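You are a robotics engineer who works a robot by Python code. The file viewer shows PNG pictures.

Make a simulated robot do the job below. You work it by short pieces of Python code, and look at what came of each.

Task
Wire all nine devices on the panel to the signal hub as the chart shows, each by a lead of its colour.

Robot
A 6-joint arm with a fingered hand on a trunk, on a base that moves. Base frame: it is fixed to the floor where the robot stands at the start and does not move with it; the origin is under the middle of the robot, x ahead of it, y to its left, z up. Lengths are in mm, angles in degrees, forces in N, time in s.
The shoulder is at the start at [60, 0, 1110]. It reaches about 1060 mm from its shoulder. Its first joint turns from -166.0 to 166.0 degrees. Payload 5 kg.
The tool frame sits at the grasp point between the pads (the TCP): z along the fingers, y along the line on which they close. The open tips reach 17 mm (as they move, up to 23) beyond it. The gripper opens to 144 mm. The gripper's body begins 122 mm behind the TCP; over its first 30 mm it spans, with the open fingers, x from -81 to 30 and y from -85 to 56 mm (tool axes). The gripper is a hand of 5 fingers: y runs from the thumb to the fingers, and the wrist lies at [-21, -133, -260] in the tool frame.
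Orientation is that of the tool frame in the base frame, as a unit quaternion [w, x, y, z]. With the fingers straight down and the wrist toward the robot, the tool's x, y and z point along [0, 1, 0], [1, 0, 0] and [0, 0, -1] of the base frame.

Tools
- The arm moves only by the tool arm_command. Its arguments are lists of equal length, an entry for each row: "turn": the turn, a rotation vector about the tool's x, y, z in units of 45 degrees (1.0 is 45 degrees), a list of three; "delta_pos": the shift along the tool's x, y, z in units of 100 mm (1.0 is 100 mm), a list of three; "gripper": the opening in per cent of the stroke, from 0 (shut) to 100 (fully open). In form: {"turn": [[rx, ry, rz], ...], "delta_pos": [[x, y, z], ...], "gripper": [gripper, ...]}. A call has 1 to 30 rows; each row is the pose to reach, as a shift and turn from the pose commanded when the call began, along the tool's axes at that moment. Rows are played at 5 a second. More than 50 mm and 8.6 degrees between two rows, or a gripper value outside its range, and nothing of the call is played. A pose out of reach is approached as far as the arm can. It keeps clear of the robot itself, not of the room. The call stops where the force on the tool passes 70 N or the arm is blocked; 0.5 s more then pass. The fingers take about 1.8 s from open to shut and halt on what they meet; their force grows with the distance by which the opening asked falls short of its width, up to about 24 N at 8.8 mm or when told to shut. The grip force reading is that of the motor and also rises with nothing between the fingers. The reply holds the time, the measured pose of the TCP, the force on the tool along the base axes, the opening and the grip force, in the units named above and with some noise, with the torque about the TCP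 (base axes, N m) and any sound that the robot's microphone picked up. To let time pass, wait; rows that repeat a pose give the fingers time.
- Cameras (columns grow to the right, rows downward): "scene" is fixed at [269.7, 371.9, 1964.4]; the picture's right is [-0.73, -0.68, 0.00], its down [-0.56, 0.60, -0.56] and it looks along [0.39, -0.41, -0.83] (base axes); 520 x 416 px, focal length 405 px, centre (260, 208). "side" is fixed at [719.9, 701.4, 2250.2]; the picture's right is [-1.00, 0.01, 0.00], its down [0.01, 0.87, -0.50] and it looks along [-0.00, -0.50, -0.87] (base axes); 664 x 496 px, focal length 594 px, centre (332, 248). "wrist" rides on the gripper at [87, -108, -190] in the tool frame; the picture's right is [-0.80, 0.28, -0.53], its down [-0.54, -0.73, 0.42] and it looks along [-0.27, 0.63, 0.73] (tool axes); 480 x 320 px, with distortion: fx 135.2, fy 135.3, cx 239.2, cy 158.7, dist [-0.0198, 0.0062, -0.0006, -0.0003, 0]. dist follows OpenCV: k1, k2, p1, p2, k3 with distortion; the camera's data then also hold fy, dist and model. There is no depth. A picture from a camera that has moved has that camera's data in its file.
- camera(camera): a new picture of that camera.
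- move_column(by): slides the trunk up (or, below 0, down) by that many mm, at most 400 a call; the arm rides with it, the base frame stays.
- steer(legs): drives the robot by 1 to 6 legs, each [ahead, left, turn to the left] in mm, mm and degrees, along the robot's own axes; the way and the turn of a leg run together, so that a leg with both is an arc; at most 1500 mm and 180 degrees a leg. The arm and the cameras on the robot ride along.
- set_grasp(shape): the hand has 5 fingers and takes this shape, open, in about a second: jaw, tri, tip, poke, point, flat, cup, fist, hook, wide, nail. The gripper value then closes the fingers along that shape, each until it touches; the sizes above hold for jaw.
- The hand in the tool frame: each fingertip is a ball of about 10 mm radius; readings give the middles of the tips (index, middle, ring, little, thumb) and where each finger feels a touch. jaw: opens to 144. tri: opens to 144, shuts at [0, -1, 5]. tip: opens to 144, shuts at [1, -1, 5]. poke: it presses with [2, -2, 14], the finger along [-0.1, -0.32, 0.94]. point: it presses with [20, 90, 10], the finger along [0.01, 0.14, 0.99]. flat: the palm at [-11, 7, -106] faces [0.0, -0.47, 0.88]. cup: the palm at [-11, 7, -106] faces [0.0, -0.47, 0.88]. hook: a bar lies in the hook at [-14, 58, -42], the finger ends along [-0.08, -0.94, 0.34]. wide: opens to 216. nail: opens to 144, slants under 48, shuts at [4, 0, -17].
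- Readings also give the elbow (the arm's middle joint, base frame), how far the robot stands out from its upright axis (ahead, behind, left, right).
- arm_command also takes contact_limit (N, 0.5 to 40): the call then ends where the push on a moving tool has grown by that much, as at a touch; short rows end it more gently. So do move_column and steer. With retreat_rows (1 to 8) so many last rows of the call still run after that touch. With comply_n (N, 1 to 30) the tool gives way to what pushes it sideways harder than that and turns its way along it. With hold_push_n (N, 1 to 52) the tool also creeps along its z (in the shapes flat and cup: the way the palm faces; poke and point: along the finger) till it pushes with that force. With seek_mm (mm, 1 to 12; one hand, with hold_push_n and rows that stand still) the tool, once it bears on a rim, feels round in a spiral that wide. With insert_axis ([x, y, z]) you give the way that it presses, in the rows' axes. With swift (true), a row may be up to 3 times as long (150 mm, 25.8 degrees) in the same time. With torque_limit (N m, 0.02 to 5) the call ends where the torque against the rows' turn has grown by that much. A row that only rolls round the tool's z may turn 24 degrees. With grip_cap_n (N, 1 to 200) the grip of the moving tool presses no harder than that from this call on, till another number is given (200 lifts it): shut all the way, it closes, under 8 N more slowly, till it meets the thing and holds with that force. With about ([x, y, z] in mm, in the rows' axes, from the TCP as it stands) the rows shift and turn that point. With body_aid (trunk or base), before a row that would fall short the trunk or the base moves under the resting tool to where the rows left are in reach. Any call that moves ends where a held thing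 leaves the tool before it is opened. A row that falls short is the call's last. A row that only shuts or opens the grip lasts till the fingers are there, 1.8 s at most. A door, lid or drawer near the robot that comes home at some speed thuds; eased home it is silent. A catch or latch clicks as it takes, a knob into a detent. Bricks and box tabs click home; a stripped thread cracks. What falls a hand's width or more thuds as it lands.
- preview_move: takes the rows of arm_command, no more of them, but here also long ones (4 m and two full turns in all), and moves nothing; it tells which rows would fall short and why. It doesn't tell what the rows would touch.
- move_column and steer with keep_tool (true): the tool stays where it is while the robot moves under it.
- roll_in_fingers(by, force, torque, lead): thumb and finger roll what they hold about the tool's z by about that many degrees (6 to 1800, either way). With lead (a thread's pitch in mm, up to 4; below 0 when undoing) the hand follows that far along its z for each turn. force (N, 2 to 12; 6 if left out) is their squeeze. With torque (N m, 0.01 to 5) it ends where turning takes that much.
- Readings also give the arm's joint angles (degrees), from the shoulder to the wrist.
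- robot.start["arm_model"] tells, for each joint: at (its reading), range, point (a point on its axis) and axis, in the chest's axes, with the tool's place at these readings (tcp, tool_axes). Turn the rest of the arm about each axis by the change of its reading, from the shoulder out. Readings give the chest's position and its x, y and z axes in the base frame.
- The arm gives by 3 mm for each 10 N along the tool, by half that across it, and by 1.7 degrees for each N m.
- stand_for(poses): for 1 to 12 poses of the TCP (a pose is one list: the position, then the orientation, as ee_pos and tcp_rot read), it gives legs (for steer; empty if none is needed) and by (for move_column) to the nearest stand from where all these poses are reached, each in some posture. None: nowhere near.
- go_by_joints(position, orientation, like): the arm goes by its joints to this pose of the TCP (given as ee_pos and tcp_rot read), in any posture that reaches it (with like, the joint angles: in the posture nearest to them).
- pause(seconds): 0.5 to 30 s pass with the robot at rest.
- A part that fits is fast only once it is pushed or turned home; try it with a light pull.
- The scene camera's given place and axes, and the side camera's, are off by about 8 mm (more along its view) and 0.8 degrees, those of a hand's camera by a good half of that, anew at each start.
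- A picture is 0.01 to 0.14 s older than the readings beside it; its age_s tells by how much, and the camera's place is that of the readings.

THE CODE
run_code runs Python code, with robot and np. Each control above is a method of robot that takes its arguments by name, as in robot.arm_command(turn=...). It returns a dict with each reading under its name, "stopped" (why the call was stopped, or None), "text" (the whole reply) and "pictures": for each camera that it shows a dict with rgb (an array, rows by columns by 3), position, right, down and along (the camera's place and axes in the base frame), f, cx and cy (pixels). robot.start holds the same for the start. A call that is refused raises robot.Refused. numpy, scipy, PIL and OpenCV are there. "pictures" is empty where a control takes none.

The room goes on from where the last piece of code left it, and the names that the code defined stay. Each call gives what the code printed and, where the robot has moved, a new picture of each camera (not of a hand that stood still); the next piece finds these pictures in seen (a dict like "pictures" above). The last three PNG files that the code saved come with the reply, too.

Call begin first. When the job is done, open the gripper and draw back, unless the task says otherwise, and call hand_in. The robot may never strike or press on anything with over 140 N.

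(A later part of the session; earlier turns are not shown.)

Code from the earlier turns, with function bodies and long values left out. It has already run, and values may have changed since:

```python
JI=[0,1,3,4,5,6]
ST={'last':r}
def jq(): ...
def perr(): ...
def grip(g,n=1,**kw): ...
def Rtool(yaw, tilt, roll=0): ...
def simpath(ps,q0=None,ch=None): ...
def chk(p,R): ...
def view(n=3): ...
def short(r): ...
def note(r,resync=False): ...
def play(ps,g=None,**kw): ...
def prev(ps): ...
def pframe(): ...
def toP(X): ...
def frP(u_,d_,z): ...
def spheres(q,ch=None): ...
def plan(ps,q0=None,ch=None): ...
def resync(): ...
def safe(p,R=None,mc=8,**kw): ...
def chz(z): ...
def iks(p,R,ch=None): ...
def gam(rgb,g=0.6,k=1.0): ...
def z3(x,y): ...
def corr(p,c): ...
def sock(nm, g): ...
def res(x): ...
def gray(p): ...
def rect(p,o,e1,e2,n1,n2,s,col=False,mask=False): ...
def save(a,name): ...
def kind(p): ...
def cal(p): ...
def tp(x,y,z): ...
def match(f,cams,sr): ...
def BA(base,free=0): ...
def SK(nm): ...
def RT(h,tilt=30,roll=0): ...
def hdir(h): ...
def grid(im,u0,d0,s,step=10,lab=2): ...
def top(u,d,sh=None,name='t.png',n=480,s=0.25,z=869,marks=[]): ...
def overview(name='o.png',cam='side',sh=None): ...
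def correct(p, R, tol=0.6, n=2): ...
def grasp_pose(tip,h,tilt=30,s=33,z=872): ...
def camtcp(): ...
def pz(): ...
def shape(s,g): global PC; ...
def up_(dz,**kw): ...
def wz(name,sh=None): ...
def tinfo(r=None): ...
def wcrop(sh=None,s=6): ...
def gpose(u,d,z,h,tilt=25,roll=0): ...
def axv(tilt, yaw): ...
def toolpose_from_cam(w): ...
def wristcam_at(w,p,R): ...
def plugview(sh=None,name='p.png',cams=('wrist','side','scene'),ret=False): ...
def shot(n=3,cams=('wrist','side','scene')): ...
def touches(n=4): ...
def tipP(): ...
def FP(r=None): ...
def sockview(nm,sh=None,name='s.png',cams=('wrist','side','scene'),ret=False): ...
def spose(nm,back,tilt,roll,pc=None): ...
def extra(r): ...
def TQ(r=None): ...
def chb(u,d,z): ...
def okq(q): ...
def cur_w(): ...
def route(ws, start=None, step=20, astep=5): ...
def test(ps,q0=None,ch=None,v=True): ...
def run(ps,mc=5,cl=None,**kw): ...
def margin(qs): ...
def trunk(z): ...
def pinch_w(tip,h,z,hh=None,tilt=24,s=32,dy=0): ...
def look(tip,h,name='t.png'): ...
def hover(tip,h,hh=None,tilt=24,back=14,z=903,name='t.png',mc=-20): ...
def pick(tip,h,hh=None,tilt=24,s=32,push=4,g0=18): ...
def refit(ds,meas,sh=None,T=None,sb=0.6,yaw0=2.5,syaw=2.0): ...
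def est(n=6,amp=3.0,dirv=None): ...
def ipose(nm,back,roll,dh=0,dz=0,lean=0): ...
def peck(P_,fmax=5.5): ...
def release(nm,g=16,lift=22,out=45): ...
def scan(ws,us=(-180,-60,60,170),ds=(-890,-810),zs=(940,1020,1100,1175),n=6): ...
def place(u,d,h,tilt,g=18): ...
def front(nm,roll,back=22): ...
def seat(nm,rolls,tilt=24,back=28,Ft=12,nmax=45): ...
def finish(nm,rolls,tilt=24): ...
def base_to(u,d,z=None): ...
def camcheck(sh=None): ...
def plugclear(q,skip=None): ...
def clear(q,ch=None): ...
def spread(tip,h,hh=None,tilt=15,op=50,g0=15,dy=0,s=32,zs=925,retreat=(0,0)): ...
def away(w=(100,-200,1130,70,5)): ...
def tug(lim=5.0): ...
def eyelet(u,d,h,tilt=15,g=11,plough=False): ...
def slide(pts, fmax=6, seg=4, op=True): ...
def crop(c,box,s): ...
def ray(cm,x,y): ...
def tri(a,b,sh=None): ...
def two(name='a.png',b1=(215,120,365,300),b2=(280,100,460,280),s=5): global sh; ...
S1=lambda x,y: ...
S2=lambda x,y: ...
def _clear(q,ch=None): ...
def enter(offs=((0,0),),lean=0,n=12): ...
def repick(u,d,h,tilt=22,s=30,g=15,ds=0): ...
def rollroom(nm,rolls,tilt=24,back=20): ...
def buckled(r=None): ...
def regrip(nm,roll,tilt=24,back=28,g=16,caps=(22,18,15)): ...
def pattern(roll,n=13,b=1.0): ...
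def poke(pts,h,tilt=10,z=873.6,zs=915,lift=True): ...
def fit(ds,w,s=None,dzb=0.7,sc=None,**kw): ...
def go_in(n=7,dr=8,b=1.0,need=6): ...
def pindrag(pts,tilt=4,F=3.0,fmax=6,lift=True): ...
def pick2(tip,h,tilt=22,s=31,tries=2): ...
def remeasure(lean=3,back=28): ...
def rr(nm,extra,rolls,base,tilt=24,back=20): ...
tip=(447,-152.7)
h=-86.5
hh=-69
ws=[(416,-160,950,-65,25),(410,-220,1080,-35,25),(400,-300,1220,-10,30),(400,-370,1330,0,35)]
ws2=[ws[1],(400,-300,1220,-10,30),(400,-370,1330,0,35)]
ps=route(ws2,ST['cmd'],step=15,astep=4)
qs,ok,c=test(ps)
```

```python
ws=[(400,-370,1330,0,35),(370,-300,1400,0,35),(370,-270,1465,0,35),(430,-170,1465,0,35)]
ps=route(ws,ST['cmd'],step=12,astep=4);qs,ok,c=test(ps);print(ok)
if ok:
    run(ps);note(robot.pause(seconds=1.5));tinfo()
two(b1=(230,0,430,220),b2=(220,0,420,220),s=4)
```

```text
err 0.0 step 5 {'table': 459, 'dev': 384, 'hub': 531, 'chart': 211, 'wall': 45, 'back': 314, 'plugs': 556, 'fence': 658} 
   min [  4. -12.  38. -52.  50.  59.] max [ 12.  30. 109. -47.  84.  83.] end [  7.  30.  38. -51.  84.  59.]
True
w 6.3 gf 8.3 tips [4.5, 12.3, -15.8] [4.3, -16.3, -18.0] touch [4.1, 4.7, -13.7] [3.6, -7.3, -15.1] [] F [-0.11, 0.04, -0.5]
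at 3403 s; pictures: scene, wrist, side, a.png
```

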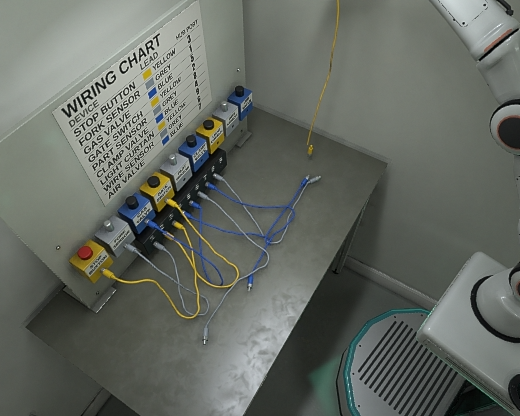

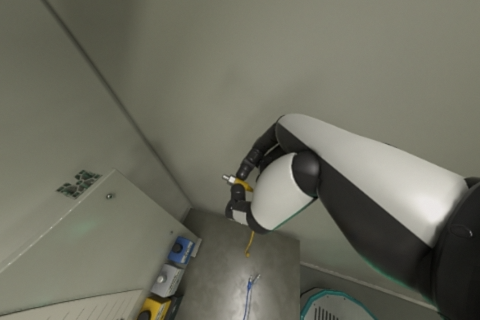

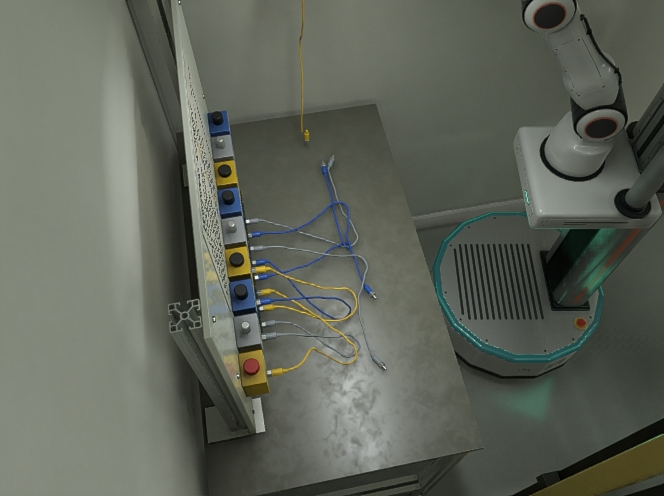

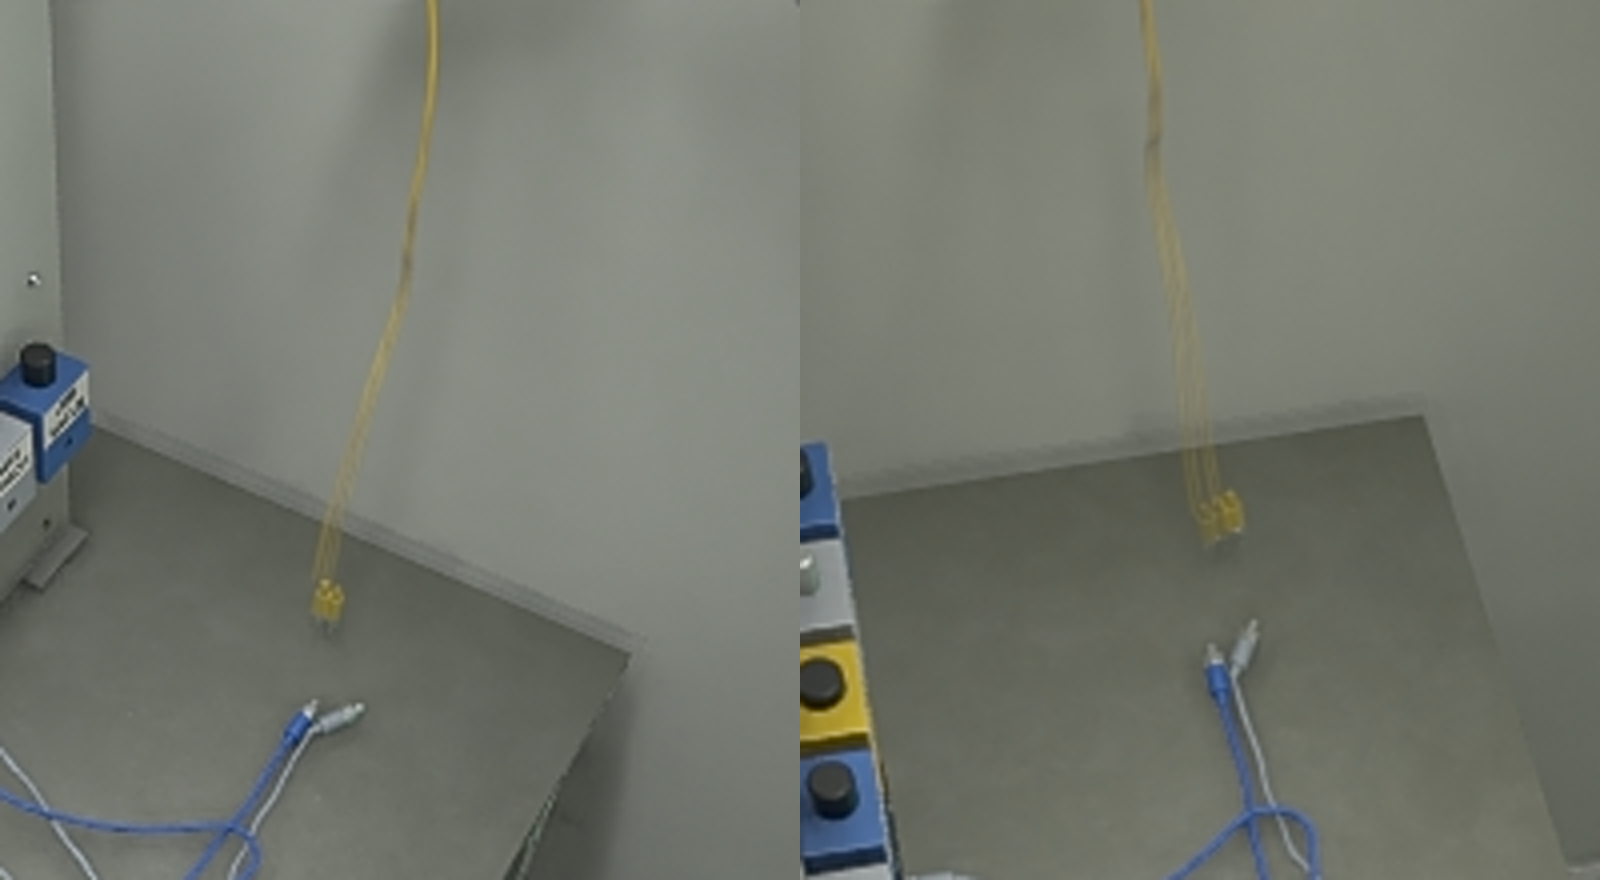

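```python
print(tri((230+326/4,615/4),(220+(1222-800)/4,532/4)))
ws=[(430,-170,1465,0,35),(420,-130,1462,0,35)]
run(route(ws,ST['cmd'],step=6,astep=4));note(robot.pause(seconds=3))
ws=[(420,-130,1462,0,35),(420,-135,1430,0,35),(425,-220,1400,0,35),(425,-320,1340,0,35)]
ps=route(ws,ST['cmd'],step=10,astep=4);qs,ok,c=test(ps);print(ok)
if ok: run(ps);tinfo()
sh=shot();overview()
```

```text
[ 310.6 -249.9 1005.9]
err 4.9 step 11 {'table': 563, 'dev': 336, 'hub': 503, 'chart': 171, 'wall': 45, 'back': 274, 'plugs': 557, 'fence': 703} 
   min [  5.  30.   2. -59.  83.  46.] max [  7.  53.  39. -51. 103.  60.] end [  5.  53.   2. -59. 103.  46.]
Traceback (most recent call last):
  File "code214", line 3, in <module>
    run(route(ws,ST['cmd'],step=6,astep=4));note(robot.pause(seconds=3))
    ~~~^^^^^^^^^^^^^^^^^^^^^^^^^^^^^^^^^^^^
  File "code48", line 19, in run
    if not ok or min(c.values())<mc: test(ps);raise RuntimeError('plan fails')
                                              ^^^^^^^^^^^^^^^^^^^^^^^^^^^^^^^^
RuntimeError: plan fails
at 3403 s; pictures: none, as the robot has not moved
```

```python
for z in (880,920,960,1000):
    o=[]
    for c,xy in (('scene',(230+326/4,615/4)),('side',(220+(1222-800)/4,532/4))):
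        p,v=ray(ST['shot'][c],*xy);o.append(toP(p+v*(z-p[2])/v[2]).round())
    print(o)
note(robot.pause(seconds=3))
ws=[(430,-170,1465,0,35),(430,-150,1440,0,35),(430,-140,1410,0,35)]
ps=route(ws,ST['cmd'],step=5,astep=4);qs,ok,c=test(ps);print(ok)
if ok: run(ps);tinfo()
two(b1=(230,0,430,220),b2=(220,0,420,220),s=4)
```

```text
[array([ 411., -210.,  880.]), array([ 423., -270.,  880.])]
[array([ 377., -223.,  920.]), array([ 389., -264.,  920.])]
[array([ 343., -236.,  960.]), array([ 355., -258.,  960.])]
[array([ 310., -249., 1000.]), array([ 322., -251., 1000.])]
err 0.0 step 1 {'table': 539, 'dev': 322, 'hub': 490, 'chart': 181, 'wall': 45, 'back': 284, 'plugs': 545, 'fence': 703} 
   min [  6.  30.  39. -51.  76.  60.] max [  7.  32.  45. -51.  83.  67.] end [  6.  31.  45. -51.  76.  67.]
True
w 6.8 gf 8.2 tips [4.5, 12.3, -15.8] [3.8, -16.1, -17.3] touch [3.6, 4.9, -12.0] [4.1, -7.9, -12.5] [] F [-0.6, -0.4, 0.1]
at 3413 s; pictures: scene, wrist, side, a.png
```

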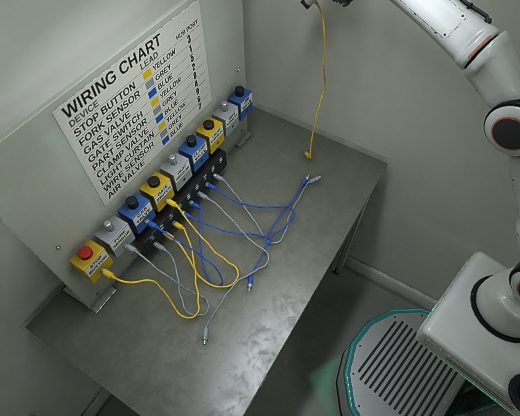

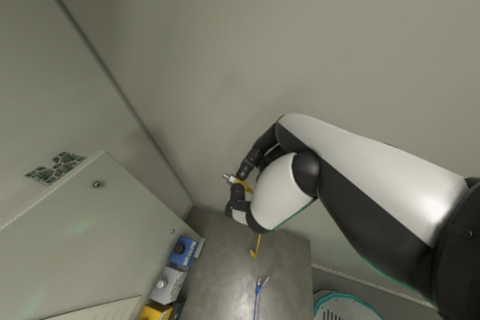

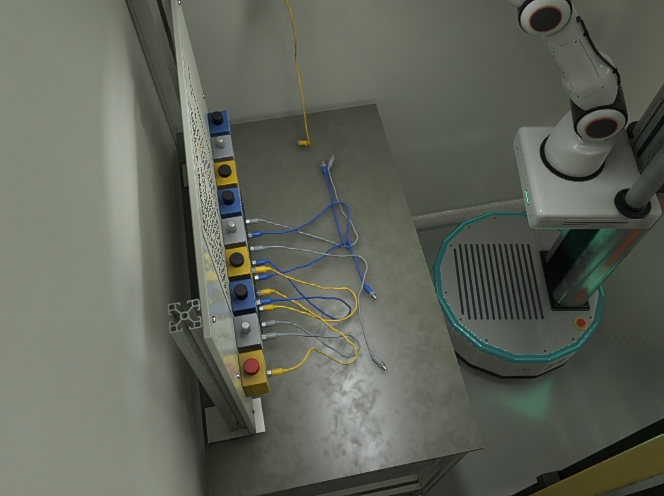

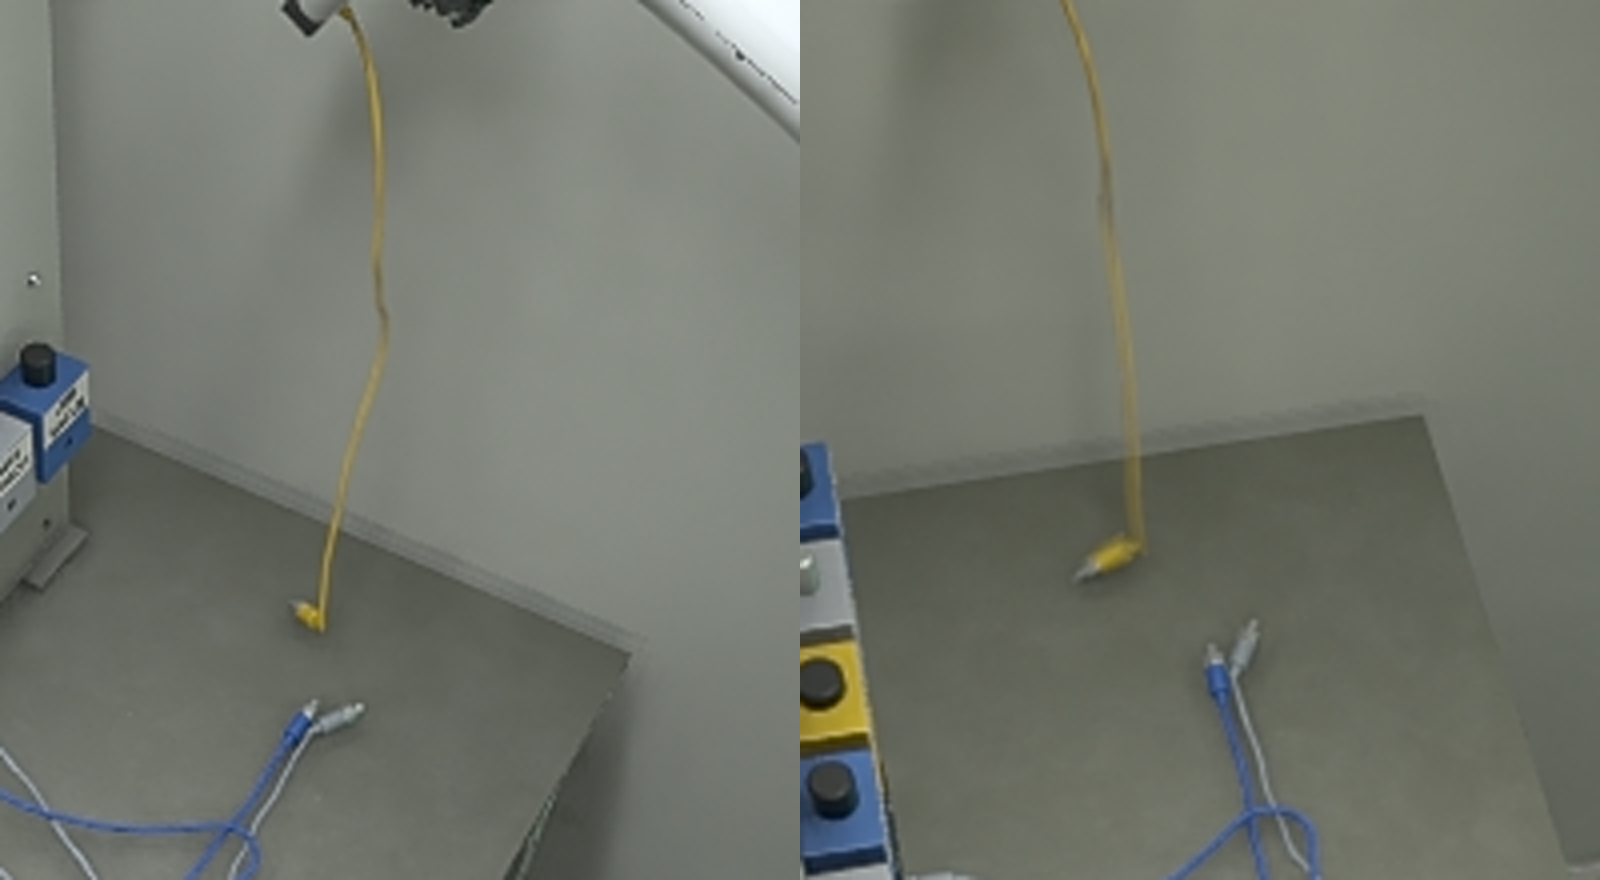

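```python
ws=[(430,-140,1410,0,35),(430,-220,1360,0,35),(425,-300,1260,0,32),(400,-350,1140,0,30)]
ps=route(ws,ST['cmd'],step=12,astep=4);qs,ok,c=test(ps);print(ok)
if ok: run(ps);tinfo()
sh=shot();overview()
```

```text
err 0.0 step 6 {'table': 276, 'dev': 321, 'hub': 414, 'chart': 181, 'wall': 45, 'back': 284, 'plugs': 426, 'fence': 679} 
   min [  6.   1.  45. -67.  35.  67.] max [ 11.  31. 122. -48.  76. 116.] end [ 10.   1. 122. -67.  35. 116.]
True
w 5.2 gf 7.7 tips [5.1, 12.1, -15.0] [3.8, -16.1, -17.3] touch [3.1, 5.5, -11.2] [1.7, -8.4, -11.2] [] F [-0.1, -0.2, -1.0]
at 3423 s; pictures: scene, wrist, side, o.png
```

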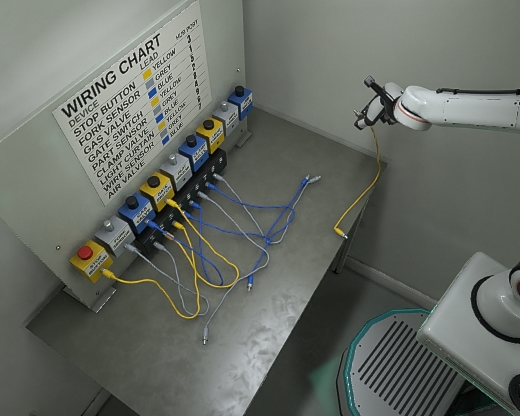

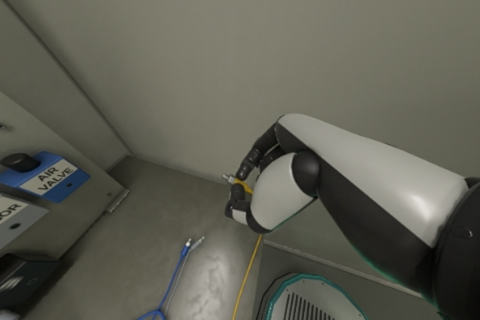

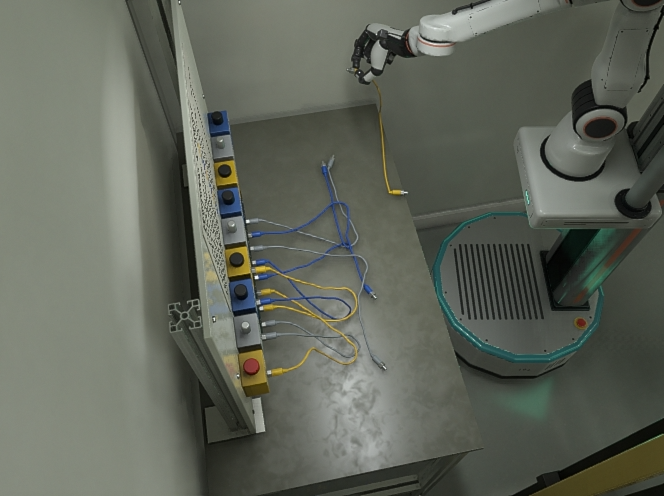

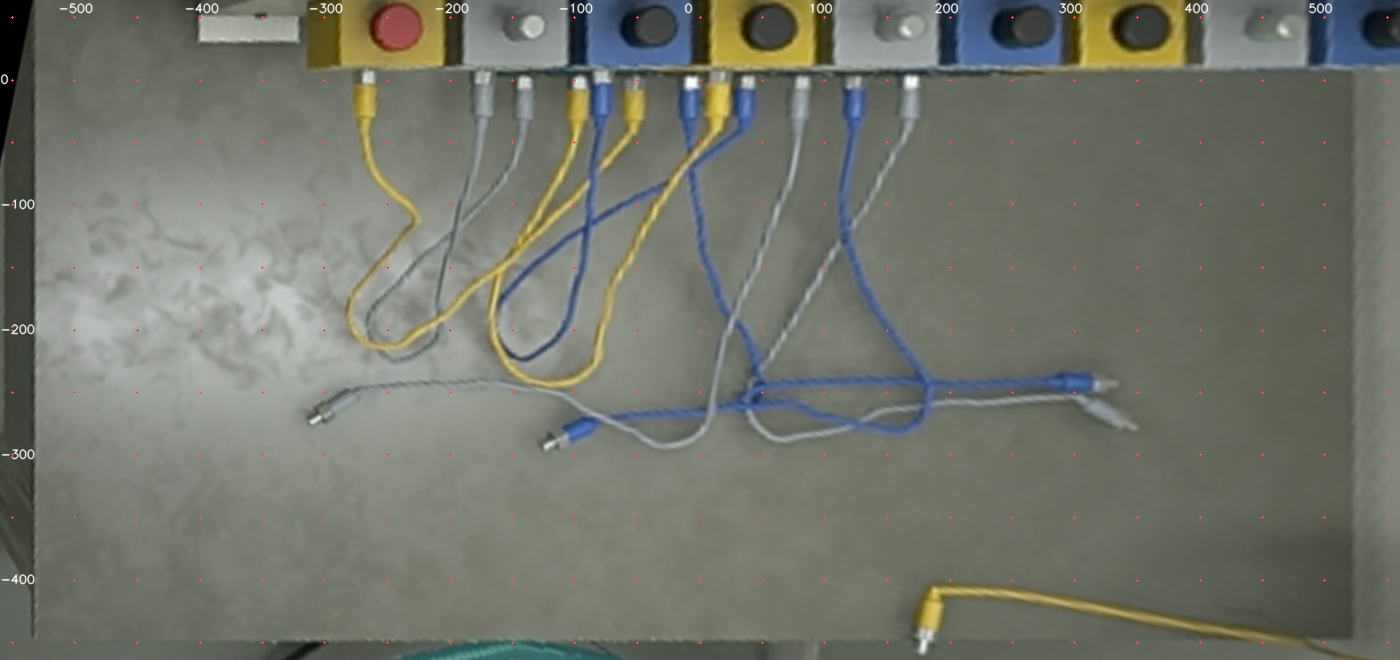

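```python
ws=[(400,-350,1140,0,30),(410,-260,1200,0,30),(420,-160,1260,0,32)]
ps=route(ws,ST['cmd'],step=10,astep=4);qs,ok,c=test(ps);print(ok)
if ok: run(ps);tinfo()
ST['T']=touches(2);sh=shot();overview();plugview(cams=('wrist','scene'))
```

```text
err 0.0 step 3 {'table': 276, 'dev': 215, 'hub': 368, 'chart': 200, 'wall': 55, 'back': 303, 'plugs': 410, 'fence': 679} 
   min [  5.   1.  75. -67.  35.  88.] max [ 10.  25. 121. -53.  55. 116.] end [  5.  25.  75. -53.  55.  88.]
True
w 5.2 gf 8.1 tips [5.1, 12.1, -15.0] [3.8, -16.1, -17.3] touch [2.7, 4.2, -11.0] [2.8, -7.5, -11.0] [] F [0.6, -0.2, 0.0]
at 3430 s; pictures: scene, wrist, side, o.png, p.png
```

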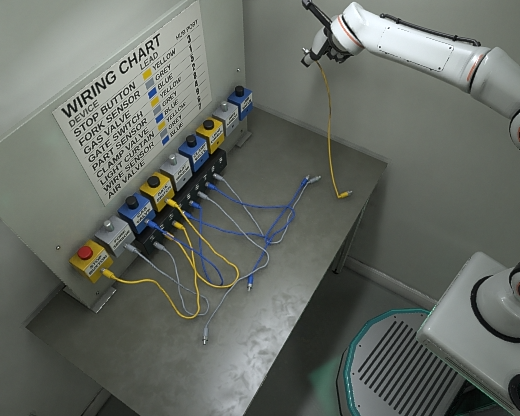

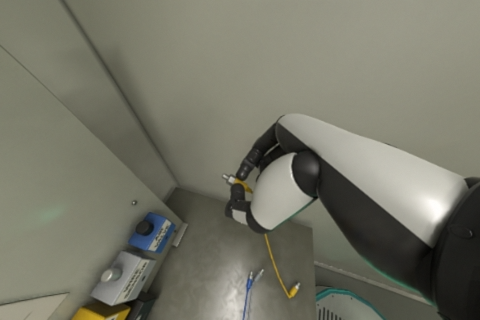

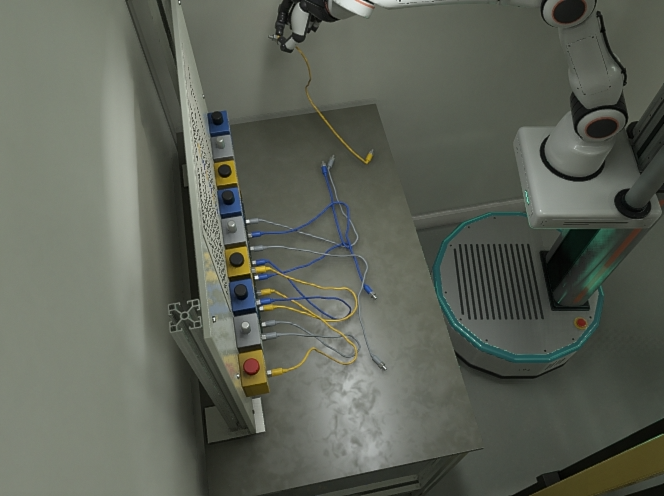

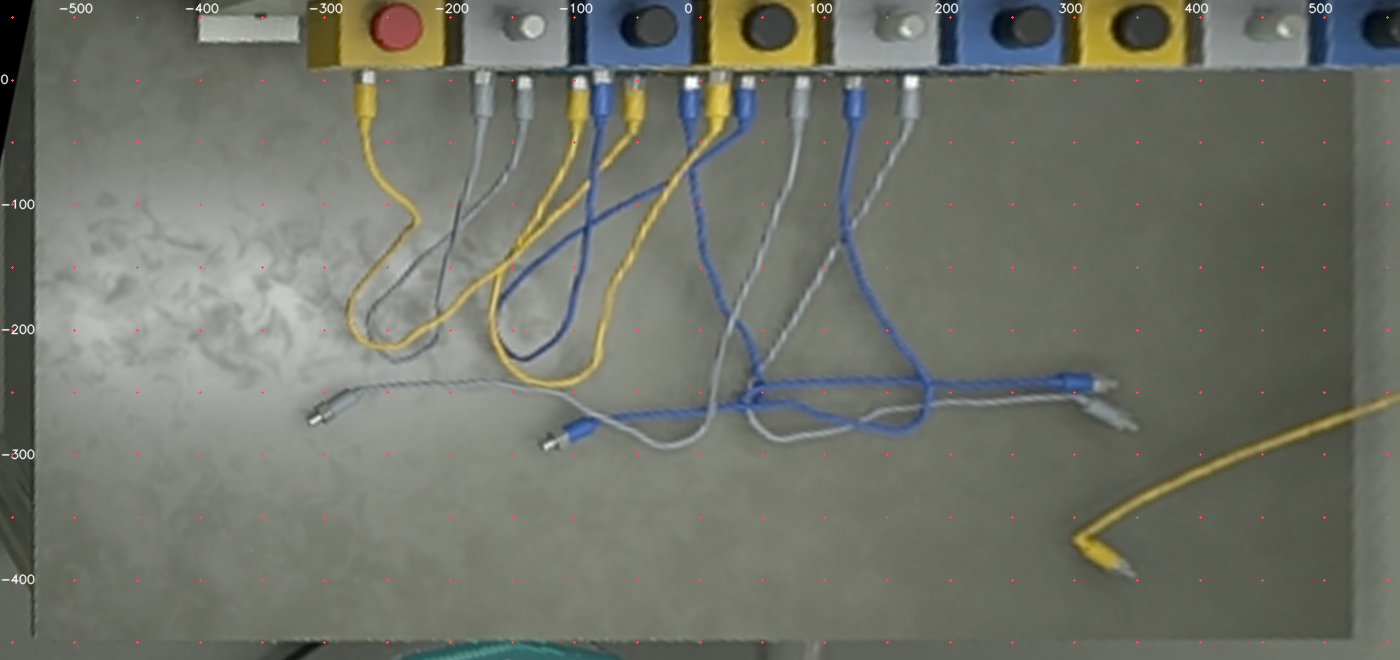

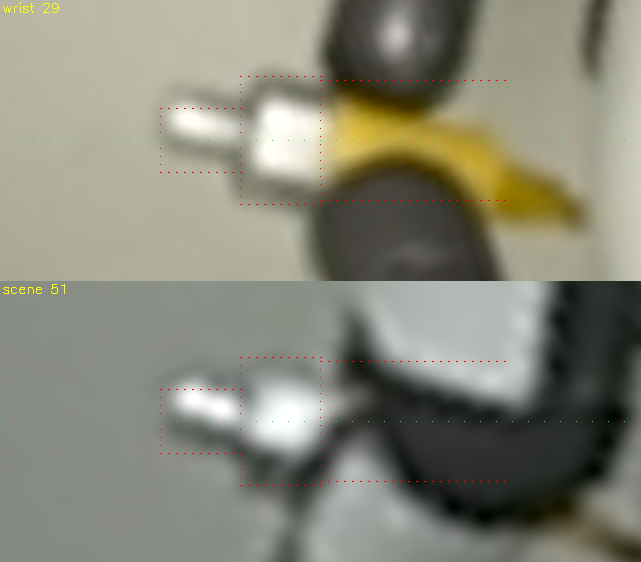

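```python
ws=[(420,-160,1260,0,32),(260,-130,1250,5,30),(90,-160,1195,20,28),(-50,-250,1090,40,26),(-140,-330,980,55,25),(-185,-360,915,60,25)]
ps=route(ws,ST['cmd'],step=16,astep=4);qs,ok,c=test(ps);print(ok)
for i in range(0,len(ps),6): print(toP(ps[i][0]).round(),qs[i][JI].round())
```

```text
err 0.0 step 4 {'table': 51, 'dev': 166, 'hub': 244, 'chart': 167, 'wall': 55, 'back': 270, 'plugs': 182, 'fence': 364} 
   min [ -49.   15.   75. -115.   29.   88.] max [  5.  28. 123. -53.  64. 169.] end [ -49.   28.  123. -115.   31.  169.]
True
[ 420. -154. 1244.] [  5.  24.  75. -53.  55.  88.]
[ 333. -138. 1238.] [ -3.  24.  76. -57.  60.  92.]
[ 246. -127. 1229.] [-10.  24.  76. -60.  63.  94.]
[ 160. -142. 1201.] [-17.  21.  85. -60.  59.  98.]
[  78. -162. 1170.] [-23.  19.  91. -61.  55. 102.]
[  12. -204. 1122.] [-28.  16. 103. -64.  46. 109.]
[ -53. -246. 1073.] [-34.  15. 111. -69.  39. 117.]
[-102. -291. 1013.] [-39.  17. 119. -82.  32. 133.]
[-151. -332.  952.] [ -44.   21.  123. -100.   29.  153.]
at 3430 s; pictures: none, as the robot has not moved
```

```python
print([(j.get('range')) for j in robot.start['arm_model']['joints']] if isinstance(robot.start['arm_model'],dict) and 'joints' in robot.start['arm_model'] else robot.start['arm_model'])
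ws=[(420,-160,1260,0,32),(260,-130,1250,5,30),(90,-160,1195,20,28),(-50,-250,1090,35,26),(-140,-330,980,45,25),(-180,-360,920,45,25)]
ps=route(ws,ST['cmd'],step=16,astep=4);qs,ok,c=test(ps);print(ok)
run(ps);tinfo()
ST['T']=touches(2);sh=shot();overview();plugview()
```

```text
{'at': [66.35, -6.11, 0.0, 99.33, 9.63, 87.27, -98.13], 'range': [[-164.0, 164.0], [-84.0, 118.0], [0.0, 0.0], [2.0, 147.0], [-164.0, 164.0], [-164.0, 164.0], [-172.0, 172.0]], 'point': [[59.9, 0.4, -171.4], [59.9, 0.5, 0.3], [55.3, 10.9, 105.8], [60.3, -0.5, 356.1], [113.8, -122.6, 387.9], [225.5, -377.7, 372.4], [267.6, -377.8, 316.5]], 'axis': [[0.0001, -0.0004, -1.0], [0.916, 0.4011, -0.0001], [0.0, 0.0, 0.0], [0.916, 0.4011, -0.0001], [0.4005, -0.9146, -0.0557], [0.9856, -0.1224, 0.1167], [0.602, -0.0004, -0.7985]], 'slides': [False, False, False, False, False, False, False], 'tcp': [358.9, -356.6, 112.2], 'tool_axes': [[0.0, 1.0, -0.0005], [1.0, 0.0, 0.0002], [0.0002, -0.0005, -1.0]]}
err 0.0 step 3 {'table': 56, 'dev': 166, 'hub': 246, 'chart': 167, 'wall': 55, 'back': 270, 'plugs': 186, 'fence': 345} 
   min [-53.  16.  75. -95.  39.  88.] max [  5.  30. 120. -53.  64. 159.] end [-53.  30. 119. -95.  42. 159.]
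True
w 5.8 gf 7.9 tips [4.9, 11.4, -16.5] [3.8, -16.1, -17.3] touch [1.7, 4.8, -10.8] [4.4, -8.0, -9.9] [] F [0.2, -0.8, 0.2]
at 3444 s; pictures: scene, wrist, side, o.png, p.png
```

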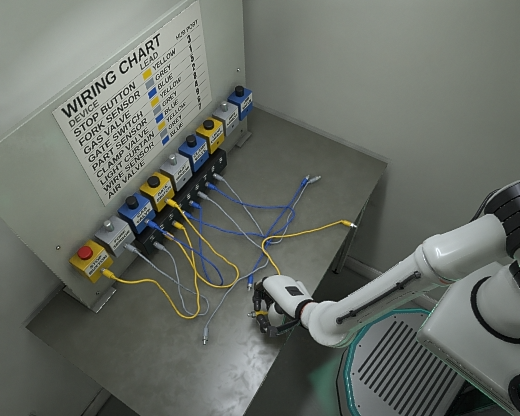

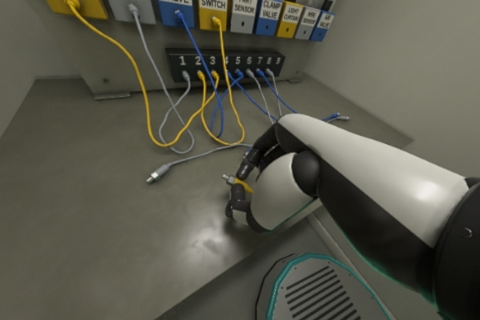

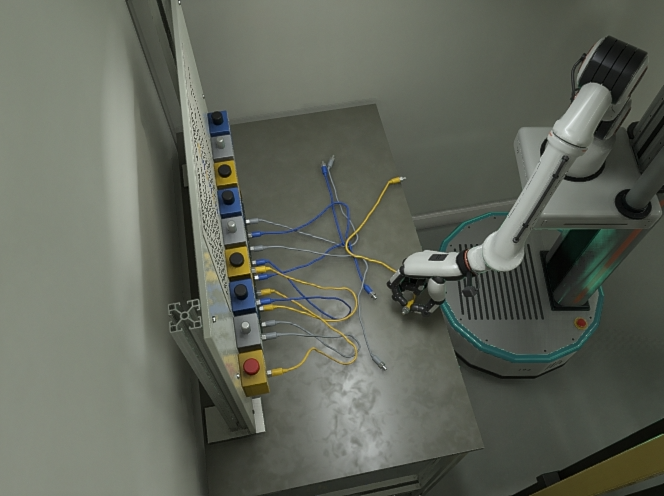

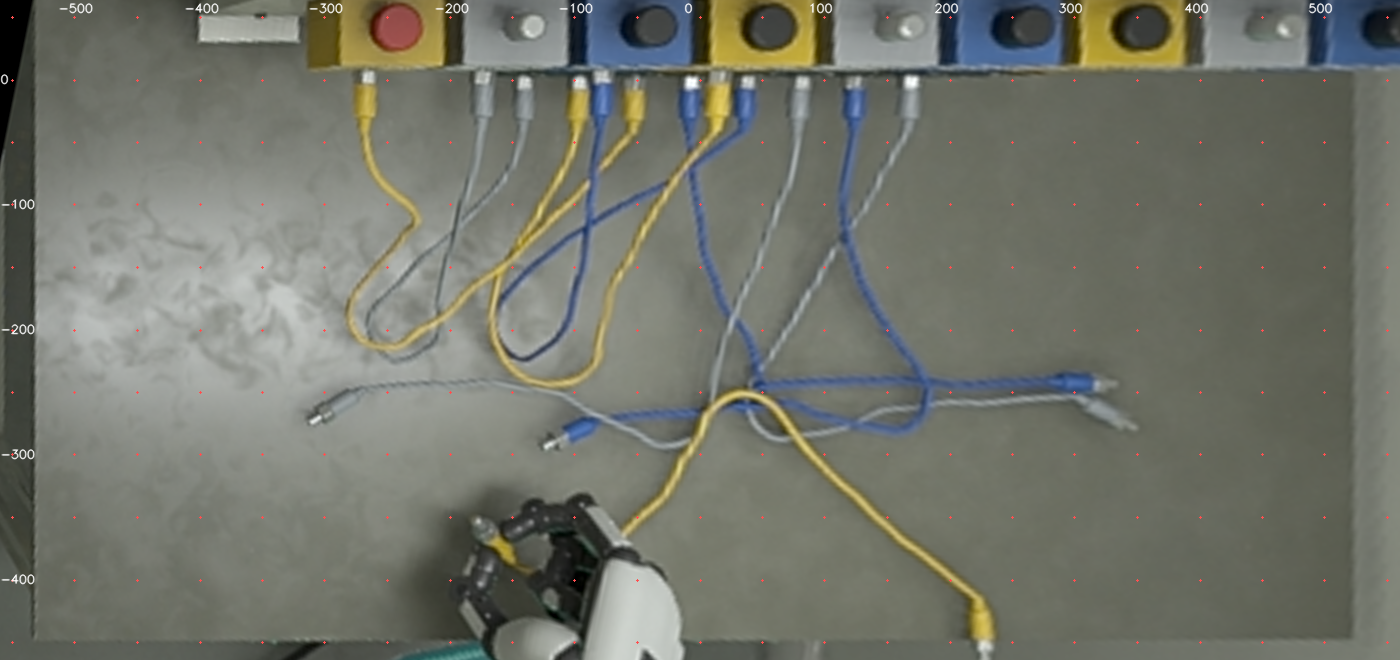

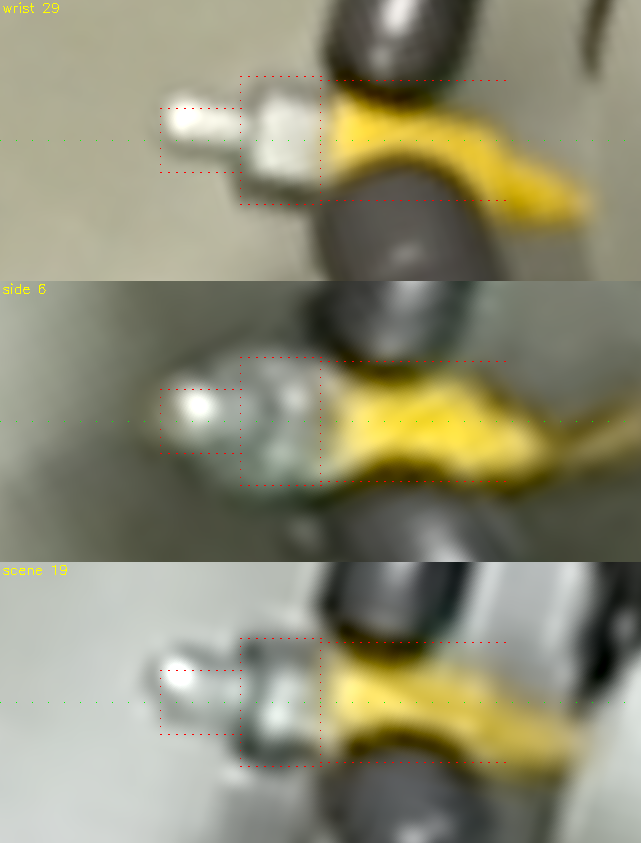

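```python
base_to(-40,-950,1080)
ws=[(-180,-360,920,45,25),(-215,-330,920,62,25),(-270,-335,915,65,25)]
ps=route(ws,ST['cmd'],step=8,astep=3);qs,ok,c=test(ps);print(ok)
run(ps);tinfo()
sh=shot();overview()
```

```text
base [ -19.6 -947.3    0. ] 0.2  {'cut short': 'leg 1'}
err 0.0 step 3 {'table': 51, 'dev': 281, 'hub': 272, 'chart': 319, 'wall': 508, 'back': 422, 'plugs': 221, 'fence': 294} 
   min [ -39.   10.  124. -100.   17.  143.] max [-33.  16. 131. -91.  33. 145.] end [-39.  16. 124. -97.  19. 143.]
True
w 5.7 gf 8.3 tips [4.9, 11.4, -16.5] [4.1, -15.7, -18.2] touch [2.6, 4.9, -11.7] [3.3, -8.1, -9.3] [] F [-0.6, -0.1, -0.7]
at 3453 s; pictures: scene, wrist, side, o.png
```

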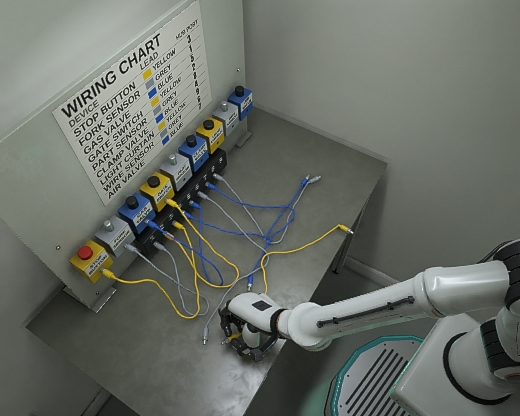

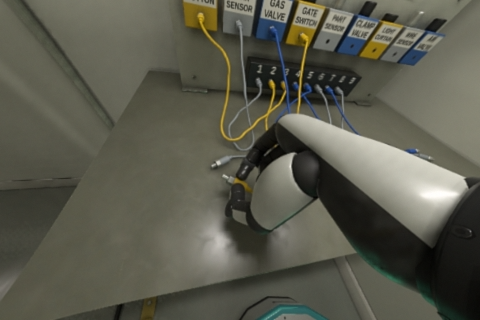

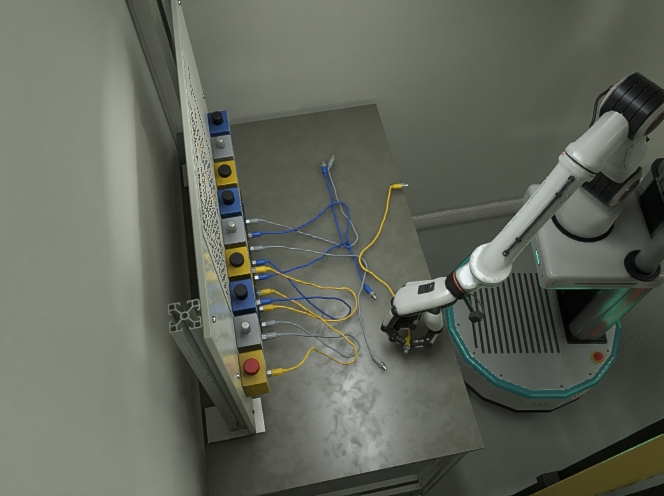

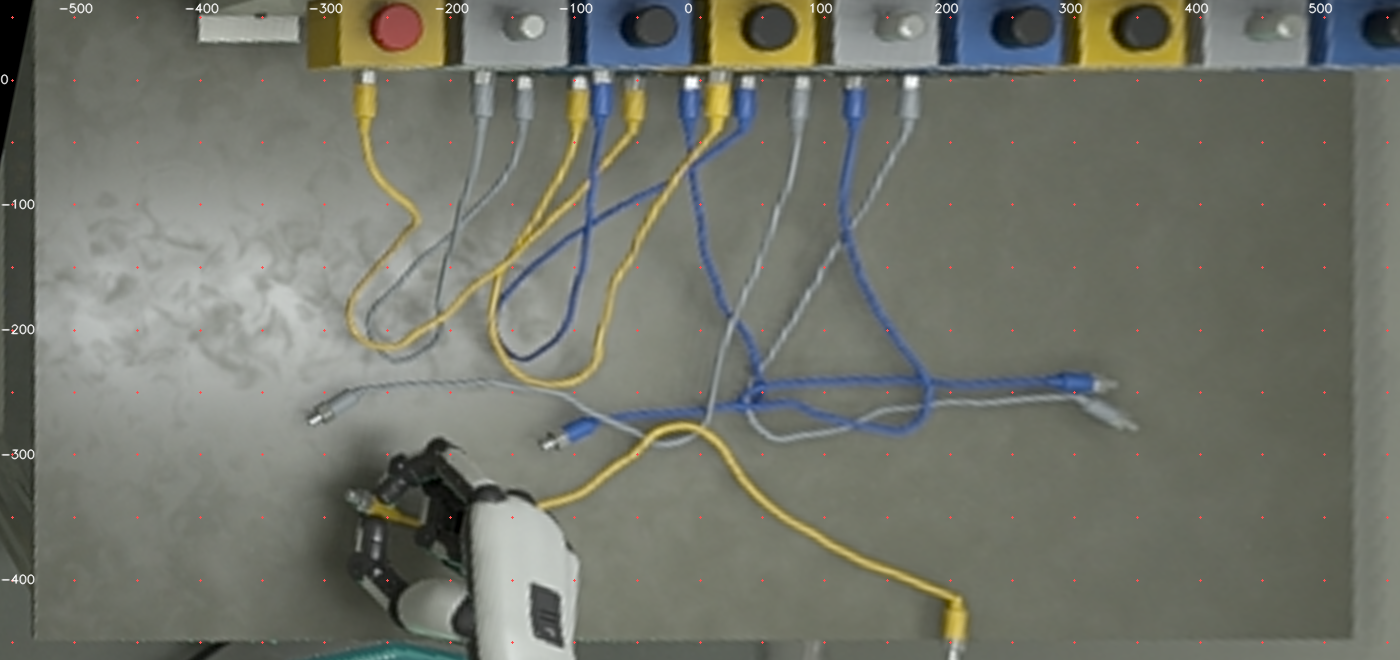

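```python
ws=[(-270,-335,915,65,25),(-350,-330,915,70,25),(-430,-300,915,72,25)]
ps=route(ws,ST['cmd'],step=8,astep=3);qs,ok,c=test(ps);print(ok)
run(ps);tinfo()
sh=shot();overview()
```

```text
err 0.0 step 1 {'table': 51, 'dev': 250, 'hub': 277, 'chart': 283, 'wall': 517, 'back': 386, 'plugs': 214, 'fence': 168} 
   min [-50.  16. 102. -97.  19. 118.] max [-39.  30. 124. -73.  23. 143.] end [-50.  30. 102. -73.  23. 118.]
True
w 6.1 gf 8.3 tips [4.9, 11.4, -16.5] [4.1, -15.7, -18.2] touch [3.1, 5.5, -11.5] [3.0, -8.0, -10.3] [] F [-0.4, 0.2, -0.4]
at 3459 s; pictures: scene, wrist, side, o.png
```

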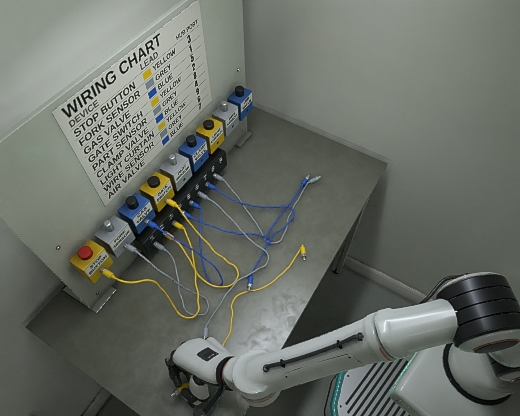

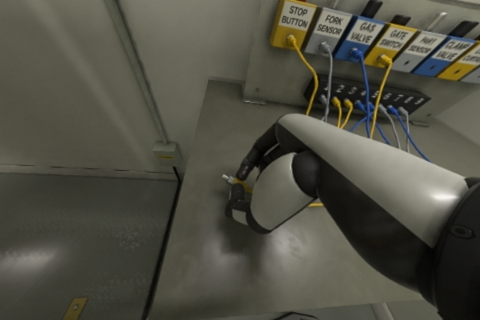

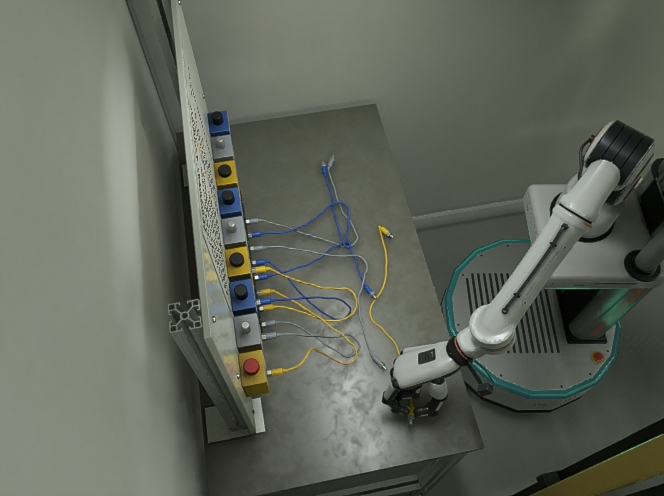

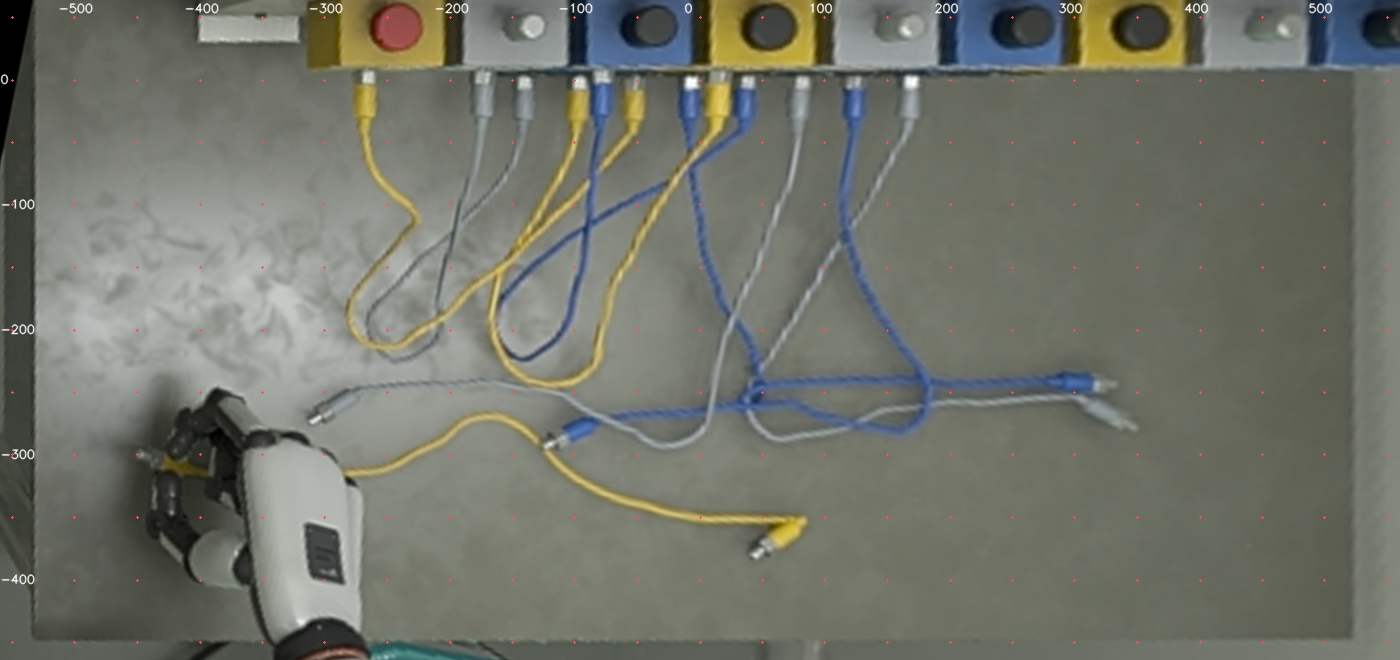

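```python
ws=[(-430,-300,915,72,25),(-470,-345,912,75,25),(-505,-365,912,78,25)]
ps=route(ws,ST['cmd'],step=8,astep=3);qs,ok,c=test(ps);print(ok)
run(ps);tinfo()
sh=shot();overview()
```

```text
err 0.0 step 1 {'table': 48, 'dev': 250, 'hub': 304, 'chart': 283, 'wall': 552, 'back': 386, 'plugs': 214, 'fence': 83} 
   min [-58.  29. 102. -76.  23. 118.] max [-50.  30. 104. -73.  25. 123.] end [-58.  30. 102. -75.  25. 121.]
True
w 5.5 gf 8.0 tips [4.9, 11.4, -16.5] [2.4, -16.1, -17.8] touch [3.3, 5.2, -11.9] [2.3, -8.8, -10.3] [] F [0.1, -0.3, 0.2]
at 3463 s; pictures: scene, wrist, side, o.png
```

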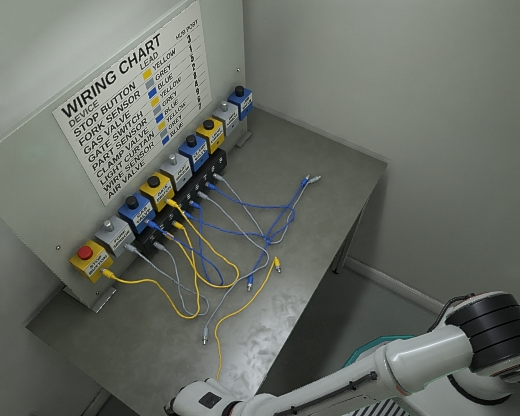

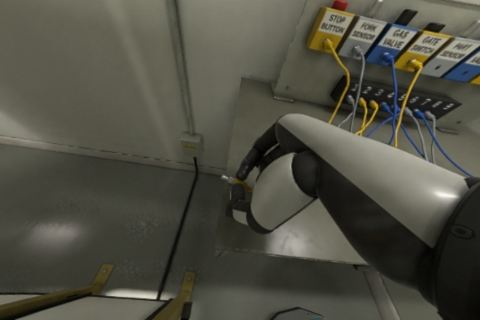

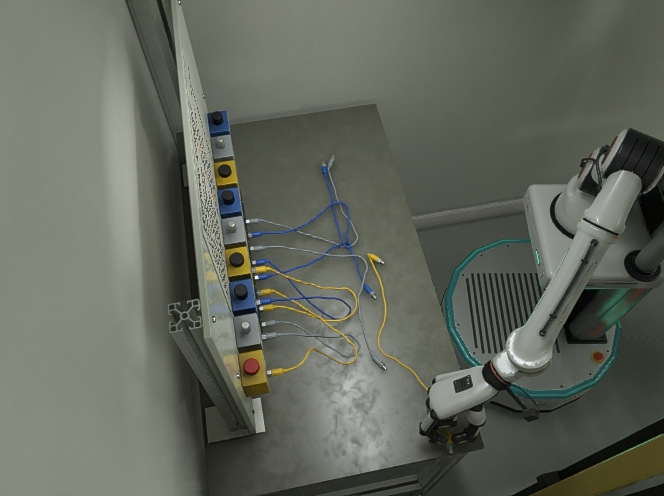

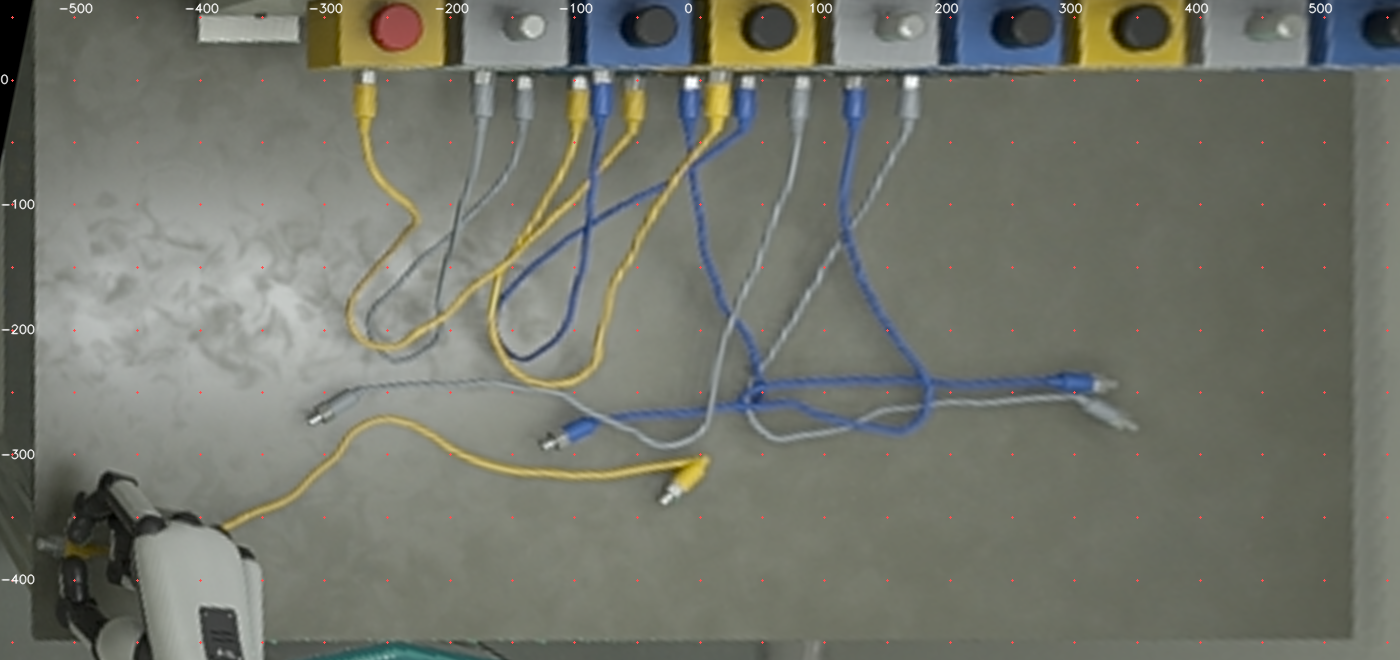

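```python
ws=[(-505,-365,912,78,25),(-465,-372,895,85,25),(-455,-372,884,86,25)]
ps=route(ws,ST['cmd'],step=6,astep=3);qs,ok,c=test(ps);print(ok)
run(ps,mc=0);est(2)
place(-455,-372,86,25)
run(route([(-440,-372,950,80,25),(-200,-350,980,40,20),(-60,-400,960,20,20)],ST['cmd'],step=20,astep=5),mc=0);est(3)
sh=shot();overview();sh['wrist']=wristcam_at(sh['wrist'],*sh['cmd']);top(-20,-325,sh,n=600,s=0.25)
```

```text
err 0.0 step 4 {'table': 20, 'dev': 326, 'hub': 360, 'chart': 352, 'wall': 553, 'back': 448, 'plugs': 286, 'fence': 83} 
   min [ -58.   27.  102. -101.   13.  121.] max [-52.  30. 111. -75.  25. 144.] end [ -52.   27.  111. -101.   13.  144.]
True
placed [-454.4 -369.6  876.6]
at 3481 s; pictures: scene, wrist, side, o.png, t.png
```

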